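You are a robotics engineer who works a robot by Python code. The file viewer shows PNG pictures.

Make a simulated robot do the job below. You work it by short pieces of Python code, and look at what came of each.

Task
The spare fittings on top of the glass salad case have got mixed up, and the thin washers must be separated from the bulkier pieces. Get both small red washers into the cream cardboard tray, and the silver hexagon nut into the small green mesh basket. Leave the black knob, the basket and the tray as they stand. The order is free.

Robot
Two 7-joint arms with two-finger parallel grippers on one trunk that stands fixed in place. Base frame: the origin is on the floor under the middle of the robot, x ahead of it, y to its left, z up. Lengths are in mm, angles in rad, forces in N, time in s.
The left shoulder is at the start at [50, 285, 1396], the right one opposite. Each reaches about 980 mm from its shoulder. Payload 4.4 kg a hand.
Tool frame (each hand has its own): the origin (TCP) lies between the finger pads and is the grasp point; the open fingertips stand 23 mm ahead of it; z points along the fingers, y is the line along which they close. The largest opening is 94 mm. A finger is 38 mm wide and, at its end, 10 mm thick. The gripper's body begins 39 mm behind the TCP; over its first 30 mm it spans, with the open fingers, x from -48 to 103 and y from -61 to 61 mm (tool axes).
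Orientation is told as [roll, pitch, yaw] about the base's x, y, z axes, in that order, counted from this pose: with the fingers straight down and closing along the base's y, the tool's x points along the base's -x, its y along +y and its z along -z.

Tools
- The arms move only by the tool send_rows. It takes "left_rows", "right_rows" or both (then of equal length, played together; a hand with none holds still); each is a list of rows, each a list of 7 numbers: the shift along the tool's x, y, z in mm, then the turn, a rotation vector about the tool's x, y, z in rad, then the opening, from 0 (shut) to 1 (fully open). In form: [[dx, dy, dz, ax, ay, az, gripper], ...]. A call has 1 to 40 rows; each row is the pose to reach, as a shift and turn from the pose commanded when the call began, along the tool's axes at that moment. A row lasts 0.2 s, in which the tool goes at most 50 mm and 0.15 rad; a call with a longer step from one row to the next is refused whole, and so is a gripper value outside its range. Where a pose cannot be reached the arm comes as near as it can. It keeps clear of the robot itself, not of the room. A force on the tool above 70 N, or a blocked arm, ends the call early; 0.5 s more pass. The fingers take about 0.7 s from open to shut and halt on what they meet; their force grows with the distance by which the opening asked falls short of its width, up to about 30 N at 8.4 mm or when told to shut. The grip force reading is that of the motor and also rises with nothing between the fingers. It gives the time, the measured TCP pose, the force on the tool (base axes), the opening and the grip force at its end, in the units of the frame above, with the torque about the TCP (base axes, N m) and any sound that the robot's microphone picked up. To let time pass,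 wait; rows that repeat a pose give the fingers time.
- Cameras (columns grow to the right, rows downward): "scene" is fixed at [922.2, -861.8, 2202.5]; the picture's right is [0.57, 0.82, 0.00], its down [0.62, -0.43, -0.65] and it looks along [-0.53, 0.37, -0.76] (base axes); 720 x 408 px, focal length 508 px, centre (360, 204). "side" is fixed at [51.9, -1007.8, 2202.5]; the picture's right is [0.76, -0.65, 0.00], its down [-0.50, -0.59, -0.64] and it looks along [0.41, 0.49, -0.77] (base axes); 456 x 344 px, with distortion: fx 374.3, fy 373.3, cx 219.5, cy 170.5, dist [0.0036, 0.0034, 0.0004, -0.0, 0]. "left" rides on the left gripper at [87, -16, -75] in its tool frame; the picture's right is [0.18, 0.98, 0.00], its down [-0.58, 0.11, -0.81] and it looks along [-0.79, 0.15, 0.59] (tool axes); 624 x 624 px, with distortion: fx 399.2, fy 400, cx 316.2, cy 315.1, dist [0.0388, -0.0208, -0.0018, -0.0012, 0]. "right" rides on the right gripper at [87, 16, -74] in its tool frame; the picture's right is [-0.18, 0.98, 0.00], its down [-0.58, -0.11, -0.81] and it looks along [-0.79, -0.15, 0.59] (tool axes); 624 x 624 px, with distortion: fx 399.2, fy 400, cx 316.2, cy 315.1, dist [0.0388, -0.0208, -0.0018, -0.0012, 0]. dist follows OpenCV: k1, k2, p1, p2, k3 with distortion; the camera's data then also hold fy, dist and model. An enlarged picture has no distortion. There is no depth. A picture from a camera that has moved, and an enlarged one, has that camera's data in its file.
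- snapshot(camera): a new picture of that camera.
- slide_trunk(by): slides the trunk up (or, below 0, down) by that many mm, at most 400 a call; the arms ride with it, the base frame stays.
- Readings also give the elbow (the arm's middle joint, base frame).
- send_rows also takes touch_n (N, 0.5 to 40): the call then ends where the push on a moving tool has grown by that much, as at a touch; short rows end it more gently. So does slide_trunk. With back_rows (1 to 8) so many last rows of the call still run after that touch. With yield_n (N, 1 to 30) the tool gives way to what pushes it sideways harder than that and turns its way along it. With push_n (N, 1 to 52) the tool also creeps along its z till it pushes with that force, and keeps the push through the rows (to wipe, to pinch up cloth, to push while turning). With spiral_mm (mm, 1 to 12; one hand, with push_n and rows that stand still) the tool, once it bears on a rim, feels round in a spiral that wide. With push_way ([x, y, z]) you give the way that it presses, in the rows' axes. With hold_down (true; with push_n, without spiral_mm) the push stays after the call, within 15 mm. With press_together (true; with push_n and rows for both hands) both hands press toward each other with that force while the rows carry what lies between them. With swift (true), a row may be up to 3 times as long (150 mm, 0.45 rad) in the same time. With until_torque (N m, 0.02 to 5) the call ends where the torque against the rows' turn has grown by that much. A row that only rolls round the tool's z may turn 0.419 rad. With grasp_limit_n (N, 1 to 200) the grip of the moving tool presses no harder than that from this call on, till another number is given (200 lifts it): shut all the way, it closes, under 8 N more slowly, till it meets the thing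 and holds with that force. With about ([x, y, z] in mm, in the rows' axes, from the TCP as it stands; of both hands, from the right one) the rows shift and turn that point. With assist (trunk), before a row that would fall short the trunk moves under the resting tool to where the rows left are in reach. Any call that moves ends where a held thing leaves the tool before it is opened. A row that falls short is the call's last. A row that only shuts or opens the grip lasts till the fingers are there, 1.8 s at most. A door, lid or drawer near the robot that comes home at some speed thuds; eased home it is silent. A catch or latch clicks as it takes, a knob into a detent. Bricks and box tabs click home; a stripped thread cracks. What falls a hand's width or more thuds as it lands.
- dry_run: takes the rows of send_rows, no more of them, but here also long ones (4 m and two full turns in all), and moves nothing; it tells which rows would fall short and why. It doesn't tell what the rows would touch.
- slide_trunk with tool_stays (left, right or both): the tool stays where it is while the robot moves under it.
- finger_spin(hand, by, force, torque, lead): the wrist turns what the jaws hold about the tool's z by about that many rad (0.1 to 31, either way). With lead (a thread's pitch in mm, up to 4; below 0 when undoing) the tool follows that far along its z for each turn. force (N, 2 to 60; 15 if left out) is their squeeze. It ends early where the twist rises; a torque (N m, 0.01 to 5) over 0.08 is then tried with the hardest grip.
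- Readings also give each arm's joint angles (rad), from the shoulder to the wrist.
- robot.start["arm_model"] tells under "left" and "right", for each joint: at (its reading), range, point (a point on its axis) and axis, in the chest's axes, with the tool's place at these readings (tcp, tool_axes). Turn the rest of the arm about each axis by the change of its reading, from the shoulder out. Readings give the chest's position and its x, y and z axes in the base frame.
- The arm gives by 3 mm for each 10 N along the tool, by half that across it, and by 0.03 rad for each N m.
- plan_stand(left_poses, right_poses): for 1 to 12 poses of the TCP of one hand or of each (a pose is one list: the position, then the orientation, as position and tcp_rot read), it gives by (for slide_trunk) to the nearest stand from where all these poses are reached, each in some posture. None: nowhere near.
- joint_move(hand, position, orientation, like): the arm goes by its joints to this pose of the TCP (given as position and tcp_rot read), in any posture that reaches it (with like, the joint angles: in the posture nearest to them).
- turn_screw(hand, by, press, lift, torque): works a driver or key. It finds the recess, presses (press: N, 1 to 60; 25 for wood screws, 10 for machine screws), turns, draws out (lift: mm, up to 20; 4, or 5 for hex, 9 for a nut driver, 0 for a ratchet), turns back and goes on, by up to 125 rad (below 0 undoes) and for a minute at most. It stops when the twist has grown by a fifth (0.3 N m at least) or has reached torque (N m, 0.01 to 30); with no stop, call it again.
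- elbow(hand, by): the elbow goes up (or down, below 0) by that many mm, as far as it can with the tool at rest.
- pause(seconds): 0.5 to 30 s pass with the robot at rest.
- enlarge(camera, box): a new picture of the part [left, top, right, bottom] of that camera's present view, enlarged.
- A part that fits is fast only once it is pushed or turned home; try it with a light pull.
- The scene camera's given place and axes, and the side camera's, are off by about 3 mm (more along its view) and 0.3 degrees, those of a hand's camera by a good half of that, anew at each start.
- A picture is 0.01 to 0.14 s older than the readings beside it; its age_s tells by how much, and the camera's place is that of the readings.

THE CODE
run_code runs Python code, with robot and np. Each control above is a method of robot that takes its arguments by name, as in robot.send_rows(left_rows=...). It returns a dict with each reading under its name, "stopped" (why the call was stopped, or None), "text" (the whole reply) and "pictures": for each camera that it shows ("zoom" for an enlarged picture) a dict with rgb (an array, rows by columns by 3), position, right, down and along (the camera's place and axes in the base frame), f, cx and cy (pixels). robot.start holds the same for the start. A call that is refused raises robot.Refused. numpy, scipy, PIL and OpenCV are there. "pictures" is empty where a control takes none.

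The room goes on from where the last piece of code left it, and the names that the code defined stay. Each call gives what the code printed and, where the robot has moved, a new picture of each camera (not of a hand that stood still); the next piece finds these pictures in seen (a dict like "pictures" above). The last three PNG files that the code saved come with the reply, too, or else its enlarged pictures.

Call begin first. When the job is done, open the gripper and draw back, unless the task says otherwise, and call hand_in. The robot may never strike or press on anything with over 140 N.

Request:
begin()

```text
The code runs in /workdir/runs/start0.
time_s: 0.0
left_position: [427.5, -60.0, 1673.8]
left_tcp_rot: [-0.001, -0.003, -0.001]
left_ft_force: [0.9, 0.2, -0.4]
left_wrist_torque: [-0.02, 0.02, -0.04]
left_gripper_width: 94.4
left_grasp_force: 0.1
left_joint angles: [2.447, 0.099, -1.592, 1.307, -0.728, 1.831, -1.824]
left_elbow: [319.6, 307.9, 1717.3]
right_position: [370.7, -459.2, 1637.3]
right_tcp_rot: [-0.002, -0.001, 0.0]
right_ft_force: [-0.2, 0.3, 0.3]
right_wrist_torque: [0.01, 0.01, 0.0]
right_gripper_width: 94.0
right_grasp_force: 0.1
right_joint angles: [0.168, 2.253, 0.391, 1.791, -0.742, 1.874, -2.705]
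right_elbow: [23.8, -604.0, 1668.9]
trunk travel left (down, up): [-475.0, 88.0]
chest position: [0.7, -0.6, 1396.4]
chest axes: [[1.0, 0.0, 0.0], [0.0, 1.0, 0.0], [0.0, 0.0, 1.0]]
at 0 s; pictures: scene, right, left, side
```

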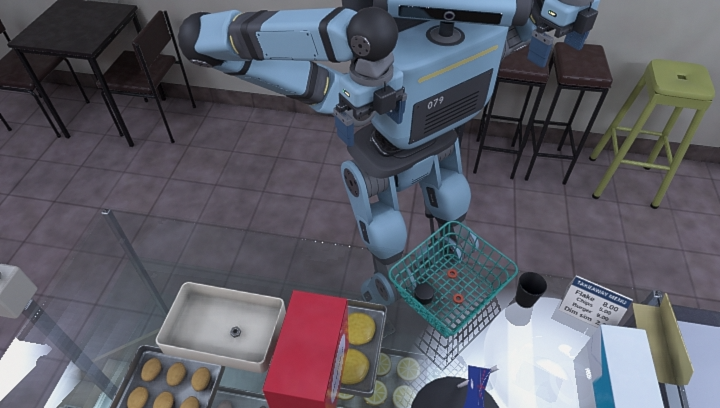

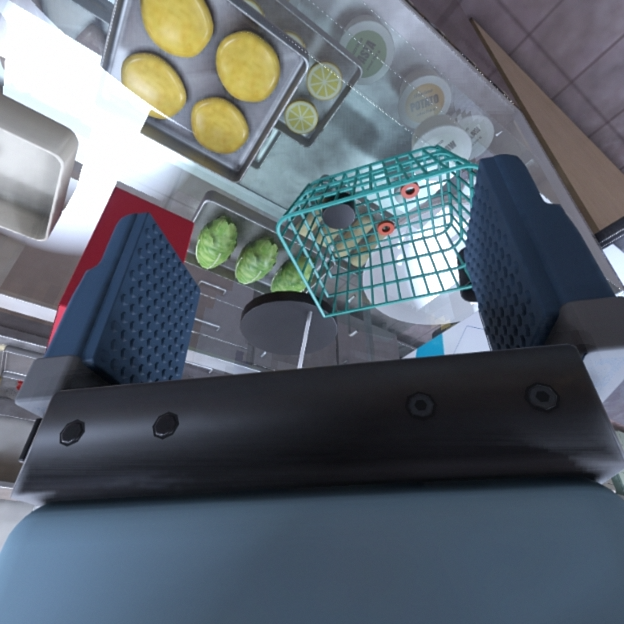

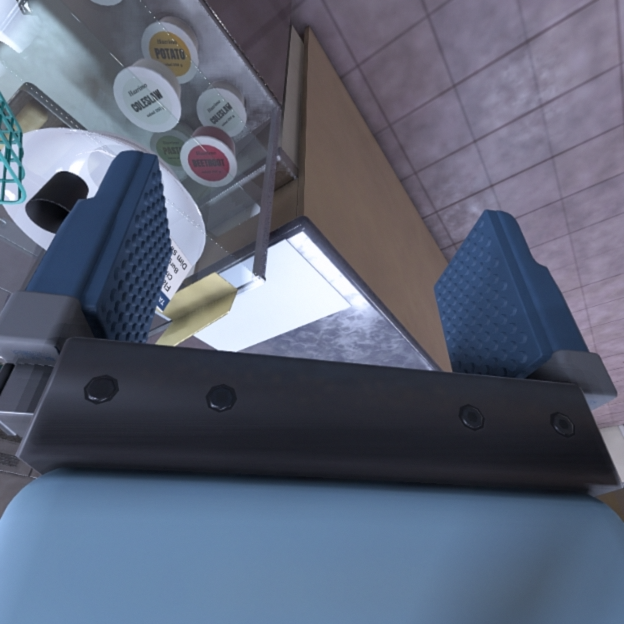

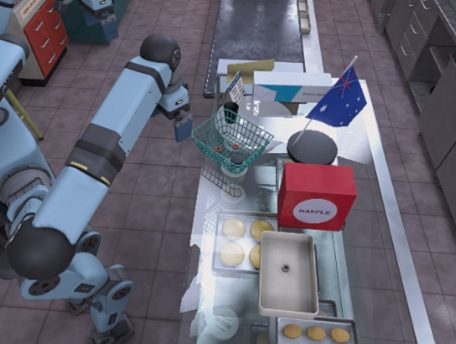

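```python
from PIL import Image
print(robot.start.keys())
for k,v in robot.start['pictures'].items():
    print(k,{a:b for a,b in v.items() if a!='rgb'})
print(robot.start['arm_model'])
z1=robot.enlarge(camera='scene',box=[380,205,530,355])
z2=robot.enlarge(camera='scene',box=[150,250,300,400])
z3=robot.enlarge(camera='right',box=[270,130,490,350])
for z in (z1,z2,z3):
    print(z['text']); print({a:b for a,b in z['pictures']['zoom'].items() if a!='rgb'}, z['pictures']['zoom']['rgb'].shape)
```

```text
dict_keys(['stopped', 'text', 'time_s', 'left_position', 'left_tcp_rot', 'left_ft_force', 'left_wrist_torque', 'left_gripper_width', 'left_grasp_force', 'left_joint angles', 'left_elbow', 'right_position', 'right_tcp_rot', 'right_ft_force', 'right_wrist_torque', 'right_gripper_width', 'right_grasp_force', 'right_joint angles', 'right_elbow', 'trunk travel left (down, up)', 'chest position', 'chest axes', 'pictures', 'arm_model'])
scene {'position': array([ 922.2, -861.8, 2202.5]), 'right': array([0.5739, 0.819 , 0.    ]), 'down': array([ 0.6202, -0.4346, -0.653 ]), 'along': array([-0.5348,  0.3747, -0.7574]), 'f': 508.4, 'cx': 360.0, 'cy': 204.0, 'age_s': 0.02}
right {'position': array([ 284.3, -441.1, 1711.3]), 'right': array([0.1843, 0.9828, 0.0012]), 'down': array([ 0.581 , -0.11  ,  0.8063]), 'along': array([ 0.7927, -0.1478, -0.5913]), 'f': 399.2, 'cx': 316.2, 'cy': 315.1, 'fy': 400.0, 'dist': array([ 0.0388, -0.0208, -0.0018, -0.0012,  0.    ]), 'model': 'radial', 'age_s': 0.025}
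left {'position': array([ 341.9,  -77.1, 1748. ]), 'right': array([-0.1855,  0.9826, -0.0013]), 'down': array([0.5804, 0.1107, 0.8068]), 'along': array([ 0.7929,  0.1488, -0.5908]), 'f': 399.2, 'cx': 316.2, 'cy': 315.1, 'fy': 400.0, 'dist': array([ 0.0388, -0.0208, -0.0018, -0.0012,  0.    ]), 'model': 'radial', 'age_s': 0.036}
side {'position': array([   51.9, -1007.8,  2202.5]), 'right': array([ 0.7631, -0.6463,  0.    ]), 'down': array([-0.498 , -0.588 , -0.6374]), 'along': array([ 0.412 ,  0.4864, -0.7705]), 'f': 374.3, 'cx': 219.5, 'cy': 170.5, 'fy': 373.3, 'dist': array([ 0.0036,  0.0034,  0.0004, -0.    ,  0.    ]), 'model': 'radial', 'age_s': 0.049}
{'left': {'at': [2.4473, 0.09896, -1.59226, 1.30778, -0.7271, 1.8305, -1.82439], 'range': [[-1.15192, 2.96706], [-0.40143, 2.56563], [-2.56563, 2.56563], [0.03491, 2.51327], [-2.86234, 2.86234], [-2.00713, 2.00713], [-3.00197, 3.00197]], 'point': [[50.0, 209.4, 0.0], [50.0, 285.0, 0.0], [130.2, 297.5, 96.4], [319.0, 306.6, 322.4], [361.9, 194.0, 370.0], [427.9, -60.3, 440.4], [428.0, -60.4, 385.4]], 'axis': [[0.0, -1.0, 0.0], [-0.7685, 0.0, 0.6398], [-0.6367, -0.0988, -0.7647], [0.767, 0.0214, -0.6413], [-0.2426, 0.935, -0.2589], [0.9679, 0.2514, 0.0009], [-0.0014, 0.0018, 1.0]], 'slides': [False, False, False, False, False, False, False], 'tcp': [428.2, -60.6, 278.4], 'tool_axes': [[-1.0, -0.0005, -0.0014], [-0.0005, 1.0, -0.0018], [0.0014, -0.0018, -1.0]]}, 'right': {'at': [0.1679, 2.25252, 0.39078, 1.79123, -0.74107, 1.87483, -2.70456], 'range': [[-1.15192, 2.96706], [-0.40143, 2.56563], [-2.56563, 2.56563], [0.03491, 2.51327], [-2.86234, 2.86234], [-2.00713, 2.00713], [-3.00197, 3.00197]], 'point': [[50.0, -209.4, 0.0], [50.0, -285.0, 0.0], [36.7, -382.8, 78.3], [23.0, -606.3, 269.9], [135.4, -568.7, 322.3], [370.5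, -458.8, 403.8], [370.5, -458.8, 348.8]], 'axis': [[0.0, -1.0, 0.0], [-0.9859, 0.0, -0.1671], [-0.1053, -0.7765, 0.6213], [-0.4955, 0.5827, 0.6442], [0.8644, 0.4039, 0.2995], [-0.4234, 0.9059, 0.0001], [0.0001, 0.0002, -1.0]], 'slides': [False, False, False, False, False, False, False], 'tcp': [370.5, -458.8, 241.8], 'tool_axes': [[-1.0, -0.0001, -0.0001], [-0.0001, 1.0, 0.0002], [0.0001, 0.0002, -1.0]]}}
2.72 times; it has an f, cx and cy of its own
{'position': array([ 922.2, -861.8, 2202.5]), 'right': array([0.5739, 0.819 , 0.    ]), 'down': array([ 0.6202, -0.4346, -0.653 ]), 'along': array([-0.5348,  0.3747, -0.7574]), 'f': 1382.8, 'cx': 101.6, 'cy': -2.7, 'age_s': 0.02} (408, 720, 3)
2.72 times; it has an f, cx and cy of its own
{'position': array([ 922.2, -861.8, 2202.5]), 'right': array([0.5739, 0.819 , 0.    ]), 'down': array([ 0.6202, -0.4346, -0.653 ]), 'along': array([-0.5348,  0.3747, -0.7574]), 'f': 1382.8, 'cx': 727.2, 'cy': -125.1, 'age_s': 0.02} (408, 720, 3)
2.85 times; it has an f, cx and cy of its own
{'position': array([ 284.3, -441.1, 1711.3]), 'right': array([0.1843, 0.9828, 0.0012]), 'down': array([ 0.581 , -0.11  ,  0.8063]), 'along': array([ 0.7927, -0.1478, -0.5913]), 'f': 1136.7, 'cx': 131.3, 'cy': 522.7, 'age_s': 0.025} (624, 624, 3)
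at 0 s; pictures: 002_zoom.png, 003_zoom.png, 004_zoom.png
```

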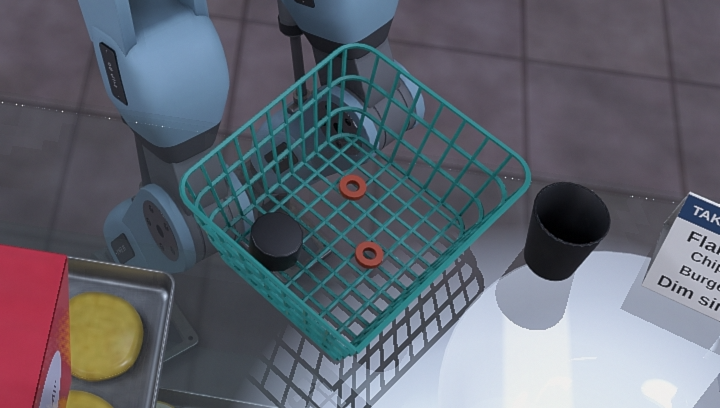

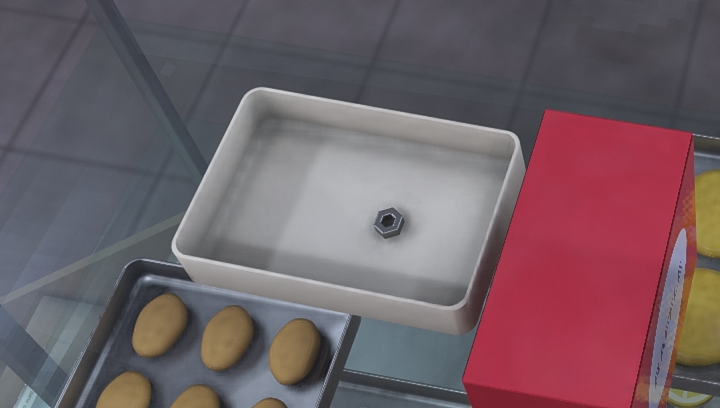

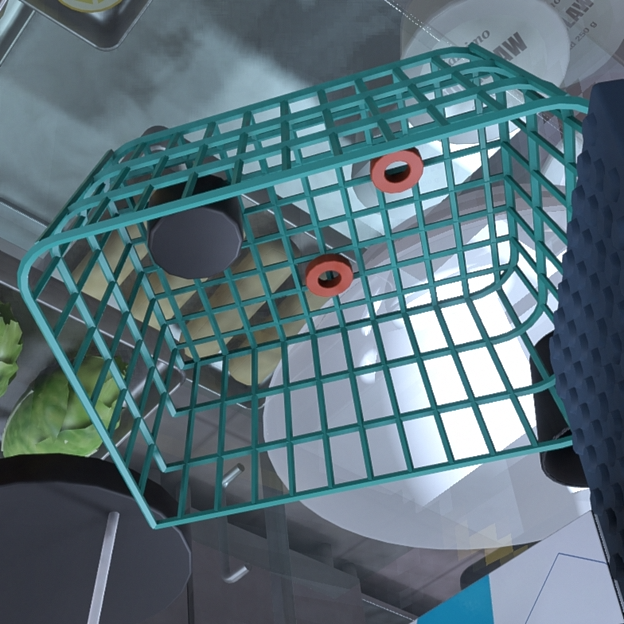

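```python
import cv2
from scipy.spatial.transform import Rotation as Rot
def ray(cam,u,v):
    fx=cam['f']; fy=cam.get('fy',fx)
    if 'dist' in cam and cam['dist'] is not None:
        K=np.array([[fx,0,cam['cx']],[0,fy,cam['cy']],[0,0,1.]])
        p=cv2.undistortPoints(np.array([[[u,v]]],float),K,np.array(cam['dist'],float))[0,0]
    else:
        p=((u-cam['cx'])/fx,(v-cam['cy'])/fy)
    d=np.array(cam['along'])+p[0]*np.array(cam['right'])+p[1]*np.array(cam['down'])
    return np.array(cam['position'],float), d/np.linalg.norm(d)
def tri(*obs):
    A=np.zeros((3,3));b=np.zeros(3);rs=[]
    for c,u,v in obs:
        o,d=ray(c,u,v);M=np.eye(3)-np.outer(d,d);A+=M;b+=M@o;rs.append((o,M))
    p=np.linalg.solve(A,b)
    return p.round(1),[round(float(np.linalg.norm(M@(p-o))),1) for o,M in rs]
def onz(c,u,v,z):
    o,d=ray(c,u,v);return (o+d*(z-o[2])/d[2]).round(1)
def proj(c,p):
    q=np.array(p,float)-c['position']; x=q@c['right'];y=q@c['down'];z=q@c['along']
    fx=c['f'];fy=c.get('fy',fx)
    if 'dist' in c and c['dist'] is not None:
        K=np.array([[fx,0,c['cx']],[0,fy,c['cy']],[0,0,1.]])
        return cv2.projectPoints(np.array([[x,y,z]]),np.zeros(3),np.zeros(3),K,np.array(c['dist'],float))[0][0,0]
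    return np.array([c['cx']+fx*x/z,c['cy']+fy*y/z])
Z1=z1['pictures']['zoom'];Z2=z2['pictures']['zoom'];Z3=z3['pictures']['zoom']
S=robot.start['pictures']
print('w1',tri((Z1,352.5,186),(Z3,397,170)))
print('w2',tri((Z1,369.5,253.5),(Z3,329,274)))
print('knob',tri((Z1,276,235),(Z3,195,238)))
print('rim a',tri((Z1,182,190),(Z3,24,280)))
print('rim b',tri((Z1,347,355),(Z3,155,526)))
z4=robot.enlarge(camera='side',box=[180,90,290,190]);Z4=z4['pictures']['zoom']
z5=robot.enlarge(camera='side',box=[230,150,370,330]);Z5=z5['pictures']['zoom']
z6=robot.enlarge(camera='side',box=[180,40,380,190]);Z6=z6['pictures']['zoom']
```

```text
w1 (array([ 571. , -390.5, 1343.2]), [0.2, 0.2])
w2 (array([ 619.8, -418.3, 1342.2]), [0.1, 0.1])
knob (array([ 576.8, -470.2, 1358.3]), [0.1, 0.1])
rim a (array([ 537. , -525.6, 1414.8]), [0.3, 0.3])
rim b (array([ 690. , -509.4, 1410. ]), [3.6, 3.6])
at 0 s; pictures: 005_zoom.png, 006_zoom.png, 007_zoom.png
```

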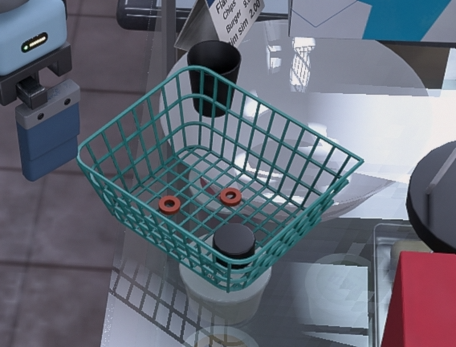

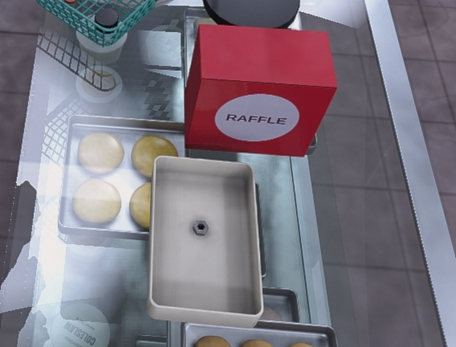

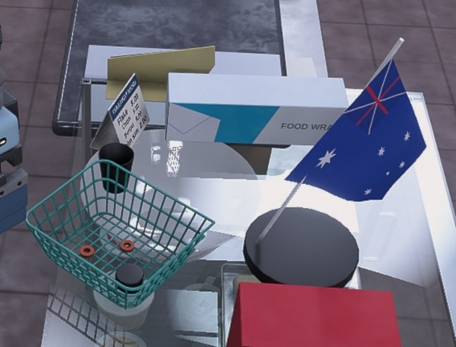

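```python
print('w1',tri((Z1,352.5,186),(Z3,397,170),(Z4,169.5,203)))
print('w2',tri((Z1,369.5,253.5),(Z3,329,274),(Z4,230.5,196)))
print('nut',tri((Z2,388,219),(Z5,200.5,226.5)))
print('tray corners')
for a,b in [((251,90),(153,312)),((519,133),(155,158)),((464,310),(251,163)),((174,250),(261,319))]:
    print(tri((Z2,*a),(Z5,*b)))
print('box',tri((Z2,545,111),(Z5,200,80)),tri((Z2,693,133),(Z5,199,25)),tri((Z2,463,381),(Z5,337,86)))
print('basket rim')
for a,b in [((182,190),(228,262)),((350,45),(78,153)),((529,178),(185,67)),((347,355),(362,160))]:
    print(tri((Z1,*a),(Z4,*b)))
print('cup',tri((Z1,571,210),(Z4,214,55)))
print('flag',tri((S['scene'],497,368),(Z6,402,40)))
print(robot.start['text'])
```

```text
w1 (array([ 570.1, -390.4, 1340.9]), [0.8, 2.3, 2.7])
w2 (array([ 619.1, -418.5, 1339.8]), [1.3, 2.2, 3.0])
nut (array([ 435.4, -803.2, 1342.2]), [2.9, 2.9])
tray corners
(array([ 305.5, -843.2, 1367.5]), [5.9, 5.9])
(array([ 446.6, -704.7, 1373.3]), [3.4, 3.4])
(array([ 536.6, -793.1, 1374.3]), [2.0, 2.0])
(array([ 392.5, -929.7, 1370.8]), [4.9, 4.9])
box (array([ 509.5, -706. , 1490.7]), [2.0, 2.0]) (array([ 573. , -643.6, 1492. ]), [2.6, 2.6]) (array([ 626.3, -821.6, 1495.4]), [1.8, 1.8])
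basket rim
(array([ 527.5, -516.2, 1397.1]), [2.0, 2.0])
(array([ 504.3, -345.2, 1408.5]), [0.5, 0.5])
(array([ 656.7, -311.8, 1395.6]), [2.7, 2.7])
(array([ 687.5, -509.8, 1406.2]), [1.5, 1.5])
cup (array([ 691.7, -310. , 1393.1]), [0.8, 0.8])
flag (array([ 824.1, -613.9, 1674.5]), [0.4, 0.4])
time_s: 0.0
left_position: [427.5, -60.0, 1673.8]
left_tcp_rot: [-0.001, -0.003, -0.001]
left_ft_force: [0.9, 0.2, -0.4]
left_wrist_torque: [-0.02, 0.02, -0.04]
left_gripper_width: 94.4
left_grasp_force: 0.1
left_joint angles: [2.447, 0.099, -1.592, 1.307, -0.728, 1.831, -1.824]
left_elbow: [319.6, 307.9, 1717.3]
right_position: [370.7, -459.2, 1637.3]
right_tcp_rot: [-0.002, -0.001, 0.0]
right_ft_force: [-0.2, 0.3, 0.3]
right_wrist_torque: [0.01, 0.01, 0.0]
right_gripper_width: 94.0
right_grasp_force: 0.1
right_joint angles: [0.168, 2.253, 0.391, 1.791, -0.742, 1.874, -2.705]
right_elbow: [23.8, -604.0, 1668.9]
trunk travel left (down, up): [-475.0, 88.0]
chest position: [0.7, -0.6, 1396.4]
chest axes: [[1.0, 0.0, 0.0], [0.0, 1.0, 0.0], [0.0, 0.0, 1.0]]
at 0 s; pictures: none, as the robot has not moved
```

```python
z7=robot.enlarge(camera='scene',box=[310,50,430,160]);Z7=z7['pictures']['zoom']
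z8=robot.enlarge(camera='side',box=[140,65,220,150]);Z8=z8['pictures']['zoom']
z9=robot.enlarge(camera='scene',box=[500,0,620,80]);Z9=z9['pictures']['zoom']
```

```text
at 0 s; pictures: 008_zoom.png, 009_zoom.png, 010_zoom.png
```

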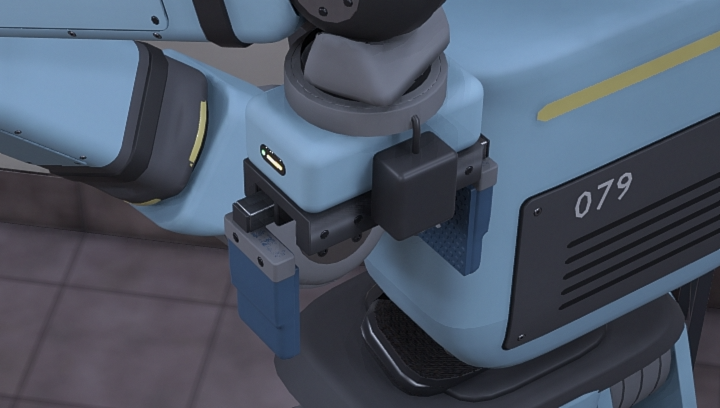

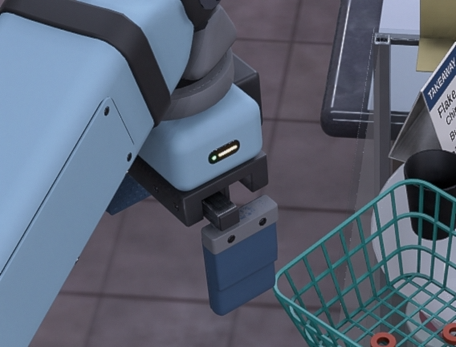

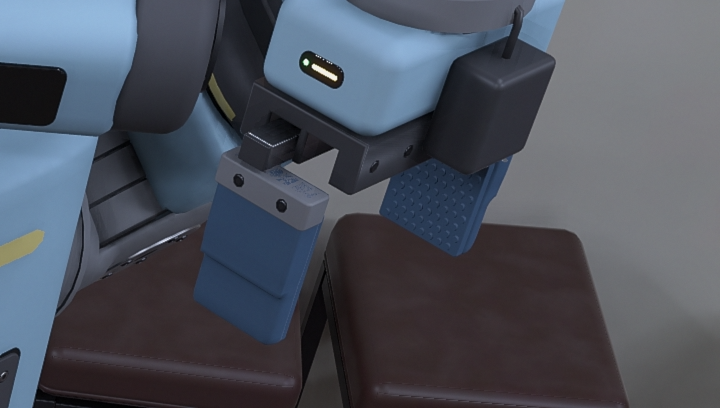

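```python
T0=np.array(robot.start['right_position'])
def show(n,r): print(n,(r[0]-T0).round(1),r[1])
show('rail +x-y bottom',tri((Z7,309,255),(Z8,267,183)))
show('rail +x-y top',tri((Z7,309,222),(Z8,267,158)))
show('rail -x-y top',tri((Z7,244,160),(Z8,186,198)))
show('finger tip +x',tri((Z7,286,357),(Z8,275,283)))
show('finger tip -x',tri((Z7,242,322),(Z8,220,316)))
show('finger top +x',tri((Z7,277,267),(Z8,277,206)))
show('box top',tri((Z7,458,150),(Z8,259,72)))
# draw declared envelope
def draw_env(Z,T,fn):
    im=Z['rgb'].copy()
    pts={}
    for x in (-48,103):
        for y in (-61,61):
            for z in (-39,-69):
                pts[x,y,z]=proj(Z,T+np.array([-x,y,-z]))
    for a in pts:
        for b in pts:
            if sum(i!=j for i,j in zip(a,b))==1:
                cv2.line(im,tuple(int(t) for t in pts[a]),tuple(int(t) for t in pts[b]),(255,255,0),1)
    p=proj(Z,T+np.array([-87,16,74]));cv2.circle(im,(int(p[0]),int(p[1])),4,(255,0,0),-1)
    p=proj(Z,T);cv2.circle(im,(int(p[0]),int(p[1])),4,(0,255,0),-1)
    Image.fromarray(im).save(fn)
draw_env(Z7,T0,'a.png');draw_env(Z8,T0,'b.png')
```

```text
rail +x-y bottom [ 25.5 -42.3  34.2] [1.4, 1.4]
rail +x-y top [ 25.9 -43.   52. ] [2.1, 2.1]
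rail -x-y top [-24.5 -42.7  53.4] [1.9, 1.9]
finger tip +x [ 18.6 -51.5 -27. ] [2.2, 2.2]
finger tip -x [-17.6 -50.9 -30.9] [0.8, 0.8]
finger top +x [ 20.9 -56.3  30.7] [1.7, 1.7]
box top [53.8  7.3 74.2] [12.2, 12.2]
at 0 s; pictures: a.png, b.png
```

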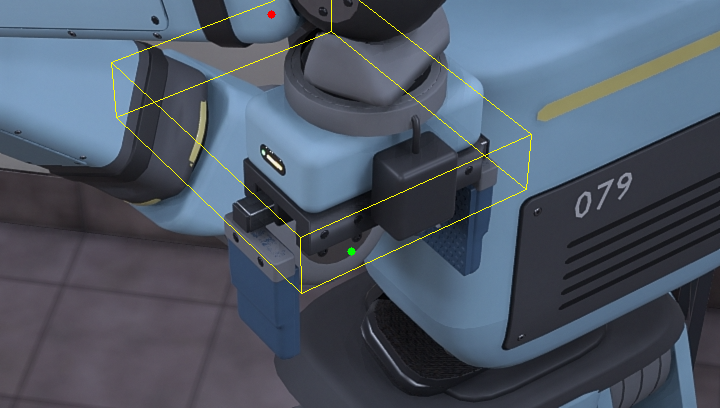

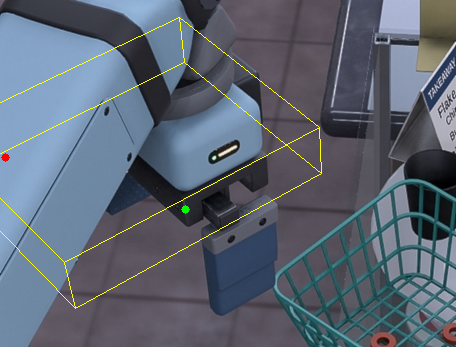

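```python
R0=np.diag([-1.,1,-1])
def Rof(rpy): return Rot.from_euler('xyz',rpy).as_matrix()@R0
def rpy_of(R): return Rot.from_matrix(R@R0.T).as_euler('xyz')
last=dict(robot.start)
grip={'left':1.0,'right':1.0}
def upd(r):
    for k,v in r.items():
        if k not in('pictures',): last[k]=v
    return r
def pose(h='right'): return np.array(last[h+'_position'],float),Rof(last[h+'_tcp_rot'])
def mkrows(p1,R1,g=None,h='right',step=30,astep=0.1,hold=0,start=None):
    p0,Ra=pose(h) if start is None else start
    d=Ra.T@(np.array(p1,float)-p0); rv=Rot.from_matrix(Ra.T@R1).as_rotvec()
    n=int(max(1,np.ceil(np.linalg.norm(d)/step),np.ceil(np.linalg.norm(rv)/astep)))
    g=grip[h] if g is None else g
    rows=[list(d*(i/n))+list(rv*(i/n))+[g] for i in range(1,n+1)]
    rows+= [rows[-1]]*hold
    return [[float(x) for x in r] for r in rows]
def brief(r,h='right'):
    print('t',r.get('time_s'),'stop',r.get('stopped'),'pos',r[h+'_position'],'rot',r[h+'_tcp_rot'],'F',r[h+'_ft_force'],'T',r[h+'_wrist_torque'],'w',r[h+'_gripper_width'],'gf',r[h+'_grasp_force'],'elbow',r[h+'_elbow'])
def move(p1,rpy=None,g=None,h='right',step=30,astep=0.1,hold=0,**kw):
    R1=pose(h)[1] if rpy is None else (Rof(rpy) if np.ndim(rpy)==1 else rpy)
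    rows=mkrows(p1,R1,g,h,step,astep,hold)
    if g is not None: grip[h]=g
    r=upd(robot.send_rows(**{h+'_rows':rows},**kw)); brief(r,h); return r
def dry(p1,rpy,h='right'):
    rows=mkrows(p1,Rof(rpy),None,h,40,0.12)
    r=robot.dry_run(**{h+'_rows':rows}); print(r['text']); return r
dry([560,-430,1540],[0,0,0])
r=move([560,-430,1540],[0,0,0])
print(r['text'])
```

```text
every row is in reach
t 2.9 stop None pos [559.8, -429.1, 1540.1] rot [-0.002, -0.001, 0.0] F [0.0, -0.4, 0.1] T [-0.01, 0.01, 0.0] w 94.0 gf 0.0 elbow [190.9, -581.1, 1658.2]
time_s: 2.9
left_position: [427.4, -59.8, 1675.3]
left_tcp_rot: [-0.001, -0.003, -0.001]
left_ft_force: [-0.4, 0.2, 0.0]
left_wrist_torque: [0.01, 0.0, -0.01]
left_gripper_width: 94.4
left_grasp_force: 0.2
left_joint angles: [2.447, 0.099, -1.592, 1.307, -0.728, 1.831, -1.824]
left_elbow: [319.6, 307.9, 1717.3]
right_position: [559.8, -429.1, 1540.1]
right_tcp_rot: [-0.002, -0.001, 0.0]
right_ft_force: [0.0, -0.4, 0.1]
right_wrist_torque: [-0.01, 0.01, 0.0]
right_gripper_width: 94.0
right_grasp_force: 0.0
right_joint angles: [-0.44, 2.334, 0.661, 1.557, -0.895, 1.646, -2.714]
right_elbow: [190.9, -581.1, 1658.2]
right joints allow a turn about the tool's z of: [5.76, -0.349]
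trunk travel left (down, up): [-475.0, 88.0]
chest position: [0.3, -0.6, 1396.5]
chest axes: [[1.0, 0.0, 0.0004], [0.0, 1.0, 0.0], [-0.0004, 0.0, 1.0]]
at 3 s; pictures: scene, right, side
```

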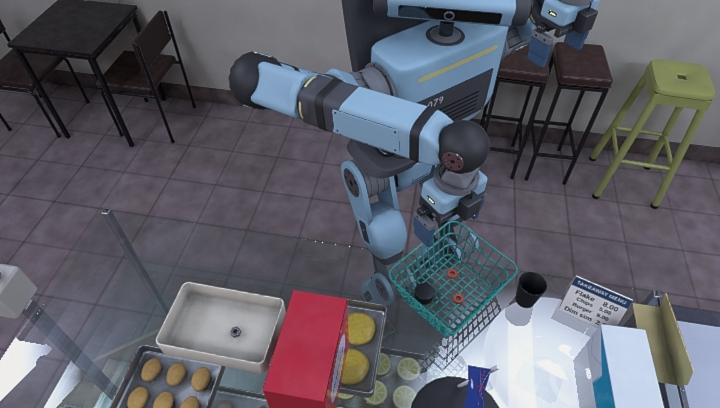

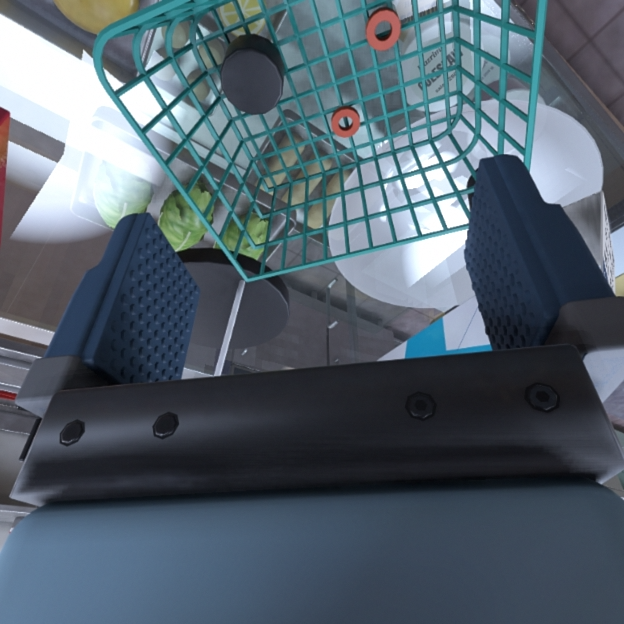

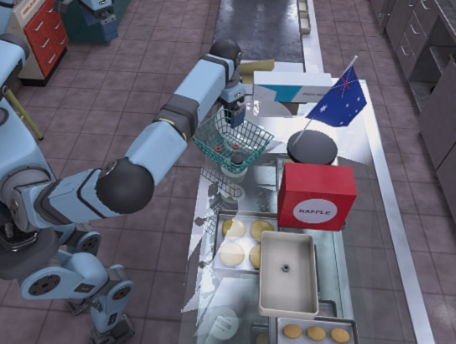

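```python
V1=seen['right']
r=move([490,-430,1520],[0,0,0])
V2=robot.snapshot(camera='right')['pictures']['right']
ZA=robot.enlarge(camera='right',box=[130,30,560,460])['pictures']['zoom']
ZB=robot.enlarge(camera='scene',box=[340,110,520,290])['pictures']['zoom']
ZC=robot.enlarge(camera='side',box=[160,50,260,150])['pictures']['zoom']
```

```text
t 4.4 stop None pos [489.7, -430.1, 1520.0] rot [0.005, 0.003, 0.001] F [-0.1, -0.5, -0.2] T [0.02, 0.03, 0.0] w 94.0 gf 0.0 elbow [140.9, -618.0, 1635.3]
at 4 s; pictures: scene, right, side, 016_zoom.png, 017_zoom.png, 018_zoom.png
```

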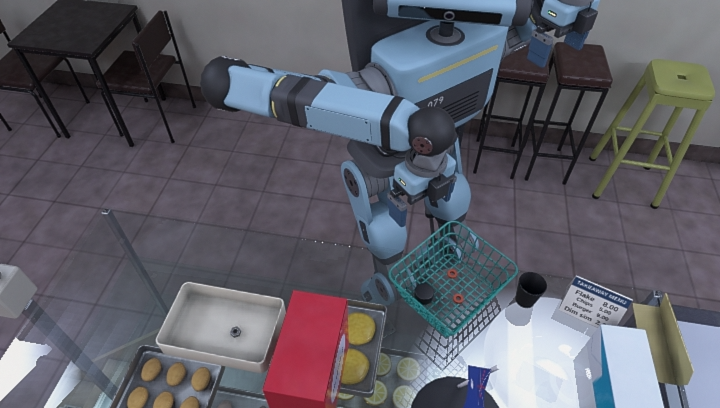

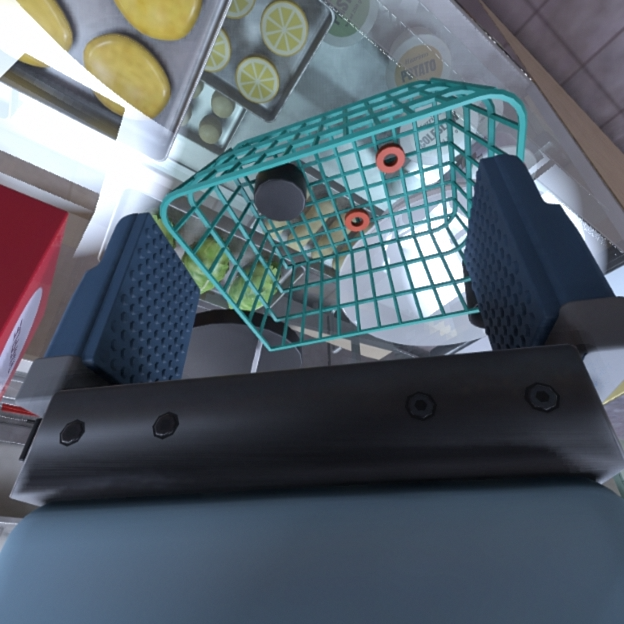

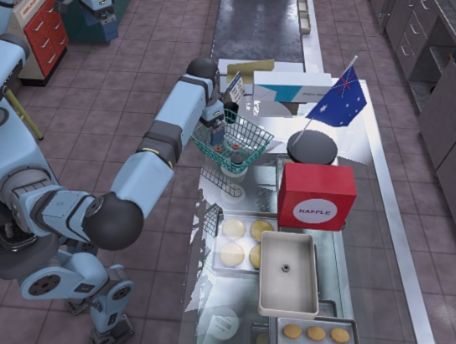

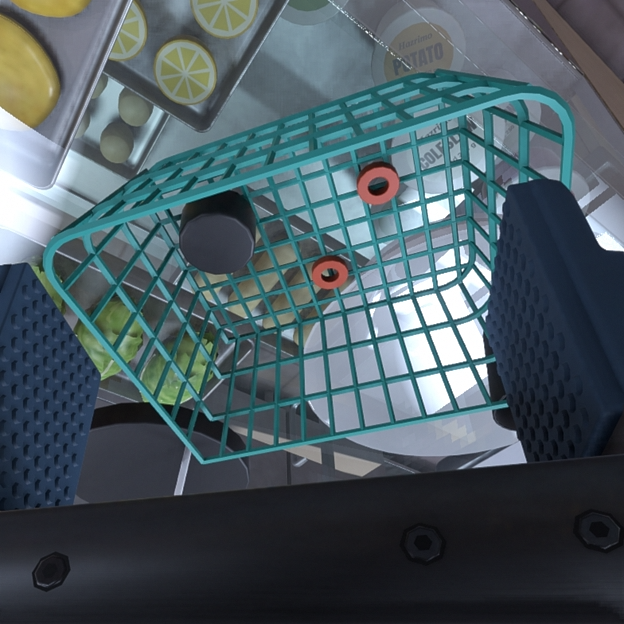

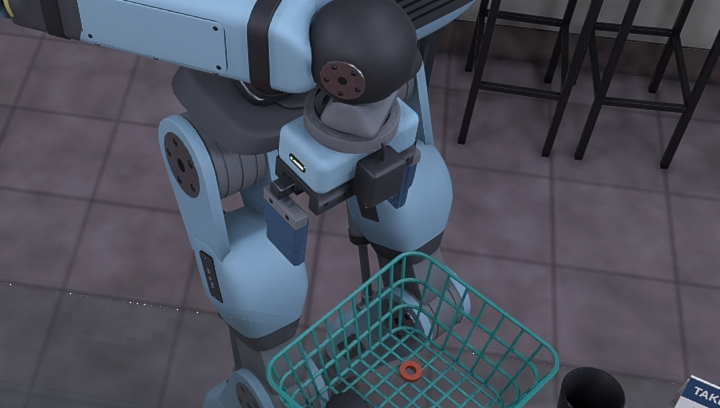

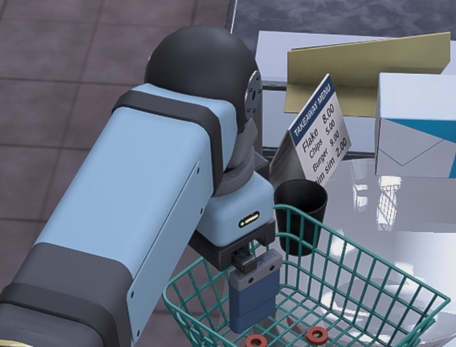

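```python
def redblobs(c,minA=30):
    im=c['rgb'].astype(int)
    m=((im[...,0]>120)&(im[...,0]-im[...,1]>45)&(im[...,0]-im[...,2]>45)).astype(np.uint8)
    n,lab,st,ce=cv2.connectedComponentsWithStats(m)
    return [(ce[i].round(1),st[i]) for i in range(1,n) if st[i,4]>minA]
for c in (V1,V2,ZA,Z3): print(redblobs(c))
def rect(c,z,x0,x1,y0,y1,s=3):
    # top view: image up = +x, image left = +y
    xs=np.arange(x1,x0,-1/s);ys=np.arange(y1,y0,-1/s)
    X,Y=np.meshgrid(xs,ys,indexing='ij')
    P=np.stack([X,Y,np.full_like(X,z)],-1)-c['position']
    x=P@c['right'];y=P@c['down'];zz=P@c['along']
    x/=zz;y/=zz
    if c.get('dist') is not None:
        k1,k2,p1,p2,k3=c['dist'];r2=x*x+y*y;f=1+k1*r2+k2*r2*r2
        x,y=x*f+2*p1*x*y+p2*(r2+2*x*x),y*f+p1*(r2+2*y*y)+2*p2*x*y
    u=c['cx']+c['f']*x;v=c['cy']+c.get('fy',c['f'])*y
    return cv2.remap(c['rgb'],u.astype(np.float32),v.astype(np.float32),cv2.INTER_LINEAR)
def grid(im,x0,x1,y0,y1,s=3,d=20):
    im=im.copy()
    for x in range(int(np.ceil(x0/d)*d),int(x1),d):
        v=int((x1-x)*s);cv2.line(im,(0,v),(8,v),(255,255,0),1);cv2.putText(im,str(x),(10,v+4),0,0.35,(255,255,0),1)
    for y in range(int(np.ceil(y0/d)*d),int(y1),d):
        u=int((y1-y)*s);cv2.line(im,(u,0),(u,8),(255,255,0),1);cv2.putText(im,str(y),(u-16,20),0,0.35,(255,255,0),1)
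    return im
print(tri((V1,383,29),(ZA,378,185),(Z3,397,171)))
print(tri((V1,345.5,122.5),(ZA,329.5,273),(Z3,329,276)))
print('sharp corner',tri((V1,248,280),(ZA,204,461),(Z3,155,526)))
B=(480,720,-550,-290)
ims=[rect(c,1410,*B) for c in (V1,V2,Z1)]
Image.fromarray(grid(((ims[0].astype(int)+ims[1]+ims[2])//3).astype(np.uint8),*B)).save('a.png')
Image.fromarray(grid(ims[2],*B)).save('b.png')
ims=[rect(c,1338,*B) for c in (V1,V2,Z1)]
Image.fromarray(grid(ims[0],*B)).save('c.png')
```

```text
[(array([382.9,  29.3]), array([366,  10,  34,  40, 783], dtype=int32)), (array([345. , 122.3]), array([332, 109,  28,  28, 444], dtype=int32)), (array([  3.6, 132.8]), array([  0, 114,  10,  42, 278], dtype=int32)), (array([  1.7, 167.3]), array([  0, 160,   5,  20,  53], dtype=int32)), (array([  0.8, 191.2]), array([  0, 182,   4,  23,  52], dtype=int32))]
[(array([390.2, 158.9]), array([377, 147,  27,  26, 401], dtype=int32)), (array([356.6, 221. ]), array([345, 212,  24,  20, 266], dtype=int32)), (array([ 32.2, 284.3]), array([   0,  216,   68,  137, 1186], dtype=int32))]
[(array([378. , 184.9]), array([358, 167,  41,  38, 888], dtype=int32)), (array([329.5, 274.2]), array([312, 261,  36,  28, 596], dtype=int32))]
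[(array([396.8, 171.3]), array([ 371,  151,   52,   42, 1165], dtype=int32)), (array([328.8, 278.1]), array([306, 261,  47,  36, 958], dtype=int32))]
(array([ 570.5, -391. , 1344.6]), [0.4, 0.1, 0.5])
(array([ 622. , -419. , 1341.3]), [0.5, 0.1, 0.7])
sharp corner (array([ 693.1, -506.8, 1409.9]), [0.8, 0.4, 0.4])
at 4 s; pictures: a.png, b.png, c.png
```

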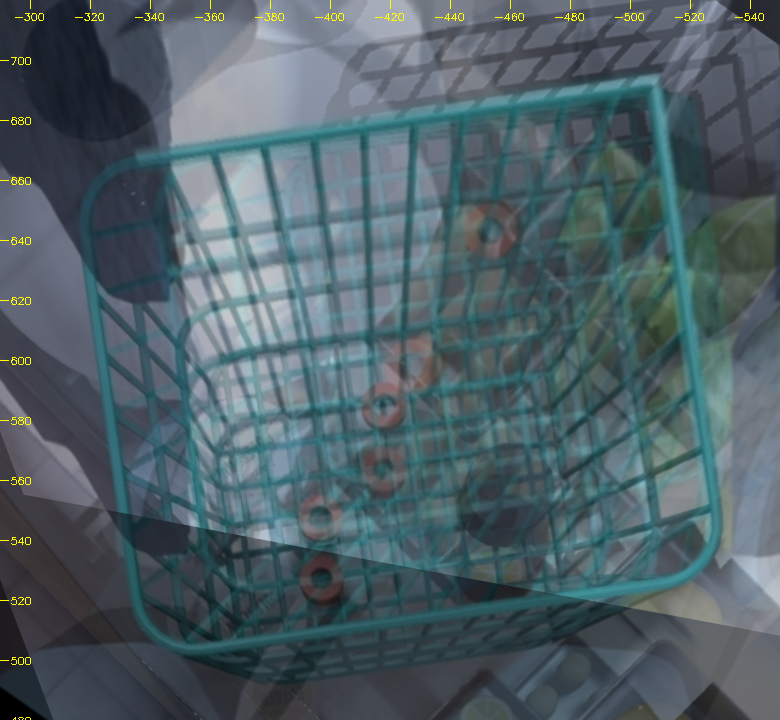

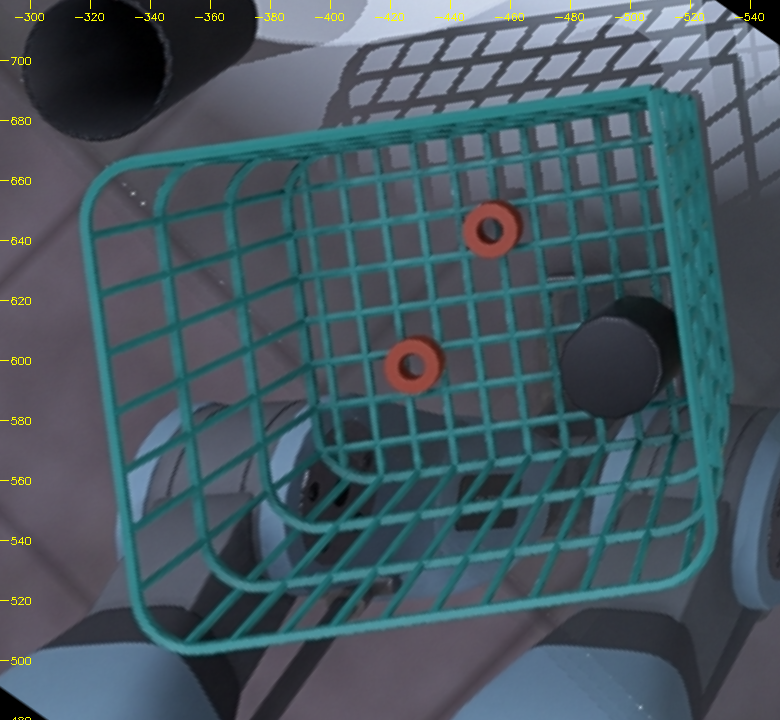

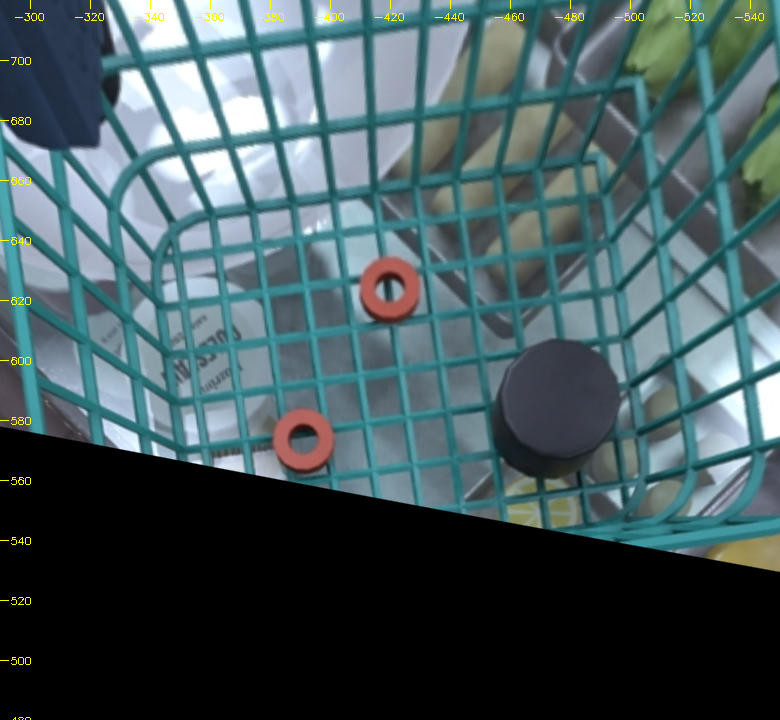

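```python
r=move([500,-430,1560],[0,0,0])
dry([500,-430,1560],[0,0,-2.3])
r=move([500,-430,1560],[0,0,-2.3],astep=0.14)
print(r['text'])
T=pose()[0]
for cam in ('scene','side'):
    p=proj(S[cam],T+[0,0,50]);w=70 if cam=='scene' else 55
    globals()['G_'+cam]=robot.enlarge(camera=cam,box=[int(p[0]-w*1.3),int(p[1]-w*0.8),int(p[0]+w*1.3),int(p[1]+w*0.8)])['pictures']['zoom']
```

```text
t 5.3 stop None pos [499.7, -428.7, 1560.2] rot [0.0, -0.004, 0.0] F [-0.1, 0.0, -0.1] T [-0.01, -0.05, 0.03] w 94.0 gf 0.0 elbow [144.2, -604.4, 1653.8]
every row is in reach
t 9.2 stop None pos [501.4, -430.3, 1560.7] rot [-0.003, -0.002, -2.302] F [0.3, 0.2, 0.1] T [-0.02, -0.02, 0.04] w 94.0 gf 0.1 elbow [125.3, -569.7, 1697.3]
time_s: 9.2
left_position: [428.0, -60.9, 1674.2]
left_tcp_rot: [-0.001, -0.003, -0.001]
left_ft_force: [0.3, 0.3, -0.4]
left_wrist_torque: [0.02, 0.01, -0.02]
left_gripper_width: 94.4
left_grasp_force: 0.1
left_joint angles: [2.447, 0.099, -1.592, 1.309, -0.728, 1.831, -1.824]
left_elbow: [319.6, 307.9, 1717.3]
right_position: [501.4, -430.3, 1560.7]
right_tcp_rot: [-0.003, -0.002, -2.302]
right_ft_force: [0.3, 0.2, 0.1]
right_wrist_torque: [-0.02, -0.02, 0.04]
right_gripper_width: 94.0
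right_grasp_force: 0.1
right_joint angles: [-0.187, 2.382, 0.422, 1.686, -0.763, 1.6, -0.456]
right_elbow: [125.3, -569.7, 1697.3]
right joints allow a turn about the tool's z of: [3.491, -2.793]
trunk travel left (down, up): [-475.0, 88.0]
chest position: [0.8, -0.7, 1396.6]
chest axes: [[1.0, 0.0, -0.0001], [0.0, 1.0, 0.0001], [0.0001, -0.0001, 1.0]]
at 9 s; pictures: scene, right, side, 023_zoom.png, 024_zoom.png
```

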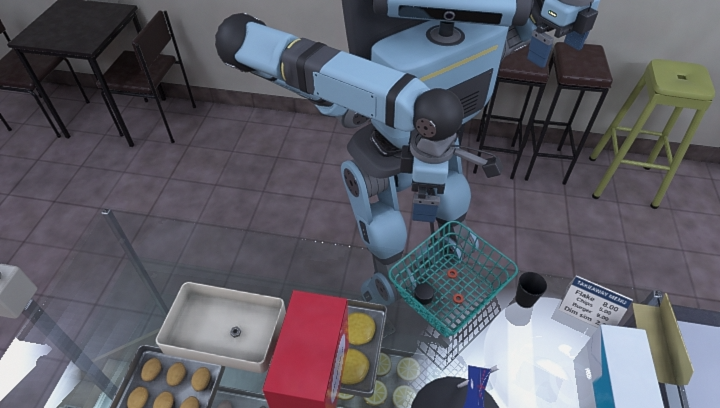

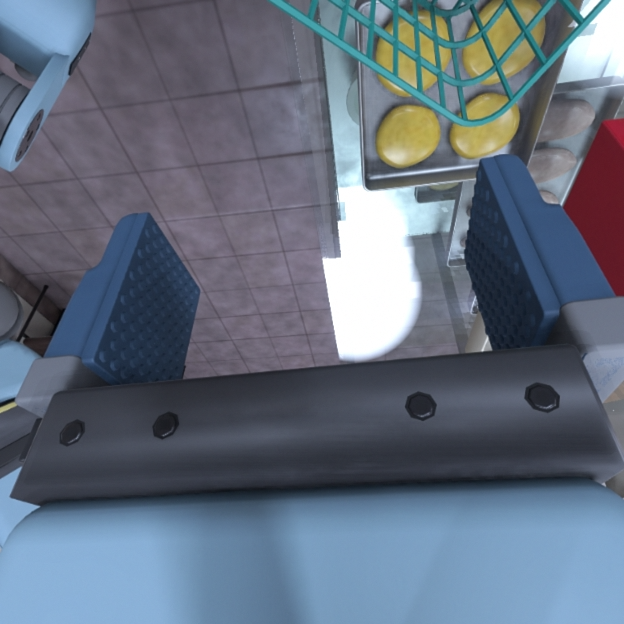

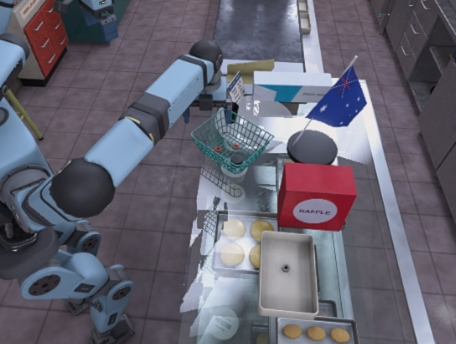

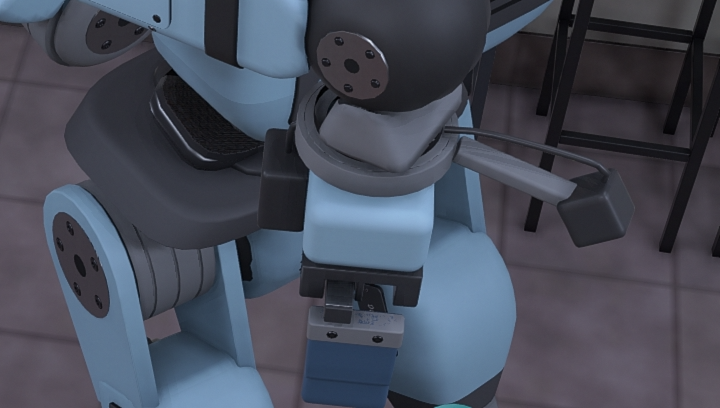

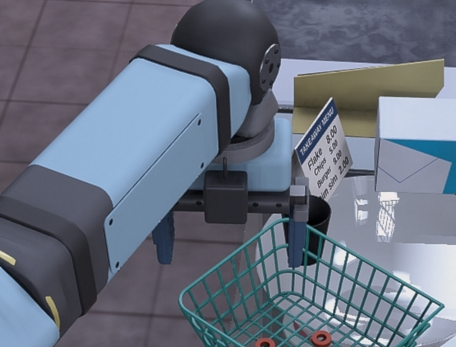

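```python
T,Rt=pose()
def ontool(c,u,v,axis,val,T=T,Rt=Rt):
    o,d=ray(c,u,v);o=Rt.T@(o-T);d=Rt.T@d
    return (o+d*(val-o[axis])/d[axis]).round(1)
for y in (0,5,16,27,32):
    print(y,[ontool(G_scene,*p,1,y) for p in [(583,248),(626,236),(634,208),(557,207),(610,168)]])
def trit(*o):
    p,e=tri(*o);return (Rt.T@(p-T)).round(1),e
print('box bottom',trit((G_scene,259,229),(G_side,247,223)))
print('box top',trit((G_scene,262,172),(G_side,247,187)))
print('rail',trit((G_scene,300,295),(G_side,291,214)))
im=G_scene['rgb'].copy()
for q in [(87,16,-74),(0,0,0),(0,-47,23),(19,-57,23),(-19,-57,23),(26,-43,-39),(-26,-43,-39)]:
    p=proj(G_scene,T+Rt@np.array(q));cv2.circle(im,(int(p[0]),int(p[1])),3,(255,0,0),-1)
Image.fromarray(im).save('a.png')
im=G_side['rgb'].copy()
for q in [(87,16,-74),(0,0,0),(-19,-47,23),(-19,47,23),(-26,43,-39),(-26,-43,-39),(-48,-14,-39),(-48,14,-39)]:
    p=proj(G_side,T+Rt@np.array(q));cv2.circle(im,(int(p[0]),int(p[1])),2,(255,0,0),-1)
Image.fromarray(im).save('b.png')
```

```text
0 [array([101.9,   0. , -34.8]), array([119. ,   0. , -44.8]), array([118.8,   0. , -62.5]), array([ 85.8,   0. , -59.1]), array([103.7,   0. , -85.2])]
5 [array([100.7,   5. , -39.9]), array([117.7,   5. , -49.8]), array([117.4,   5. , -67.4]), array([ 84.8,   5. , -64. ]), array([102.5,   5. , -89.9])]
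16 [array([ 98.1,  16. , -51.1]), array([114.7,  16. , -60.8]), array([114.5,  16. , -78.1]), array([ 82.4,  16. , -74.7]), array([  99.9,   16. , -100.1])]
27 [array([ 95.4,  27. , -62.2]), array([111.8,  27. , -71.8]), array([111.5,  27. , -88.7]), array([ 80.1,  27. , -85.5]), array([  97.2,   27. , -110.3])]
32 [array([ 94.2,  32. , -67.3]), array([110.4,  32. , -76.8]), array([110.2,  32. , -93.6]), array([ 79. ,  32. , -90.3]), array([  96.,   32., -115.])]
box bottom (array([-45.2,  13.7, -41.4]), [1.3, 1.3])
box top (array([-46.2,  14.1, -77. ]), [1.5, 1.5])
rail (array([-24.9,  46.2, -34.4]), [2.1, 2.1])
at 9 s; pictures: a.png, b.png
```

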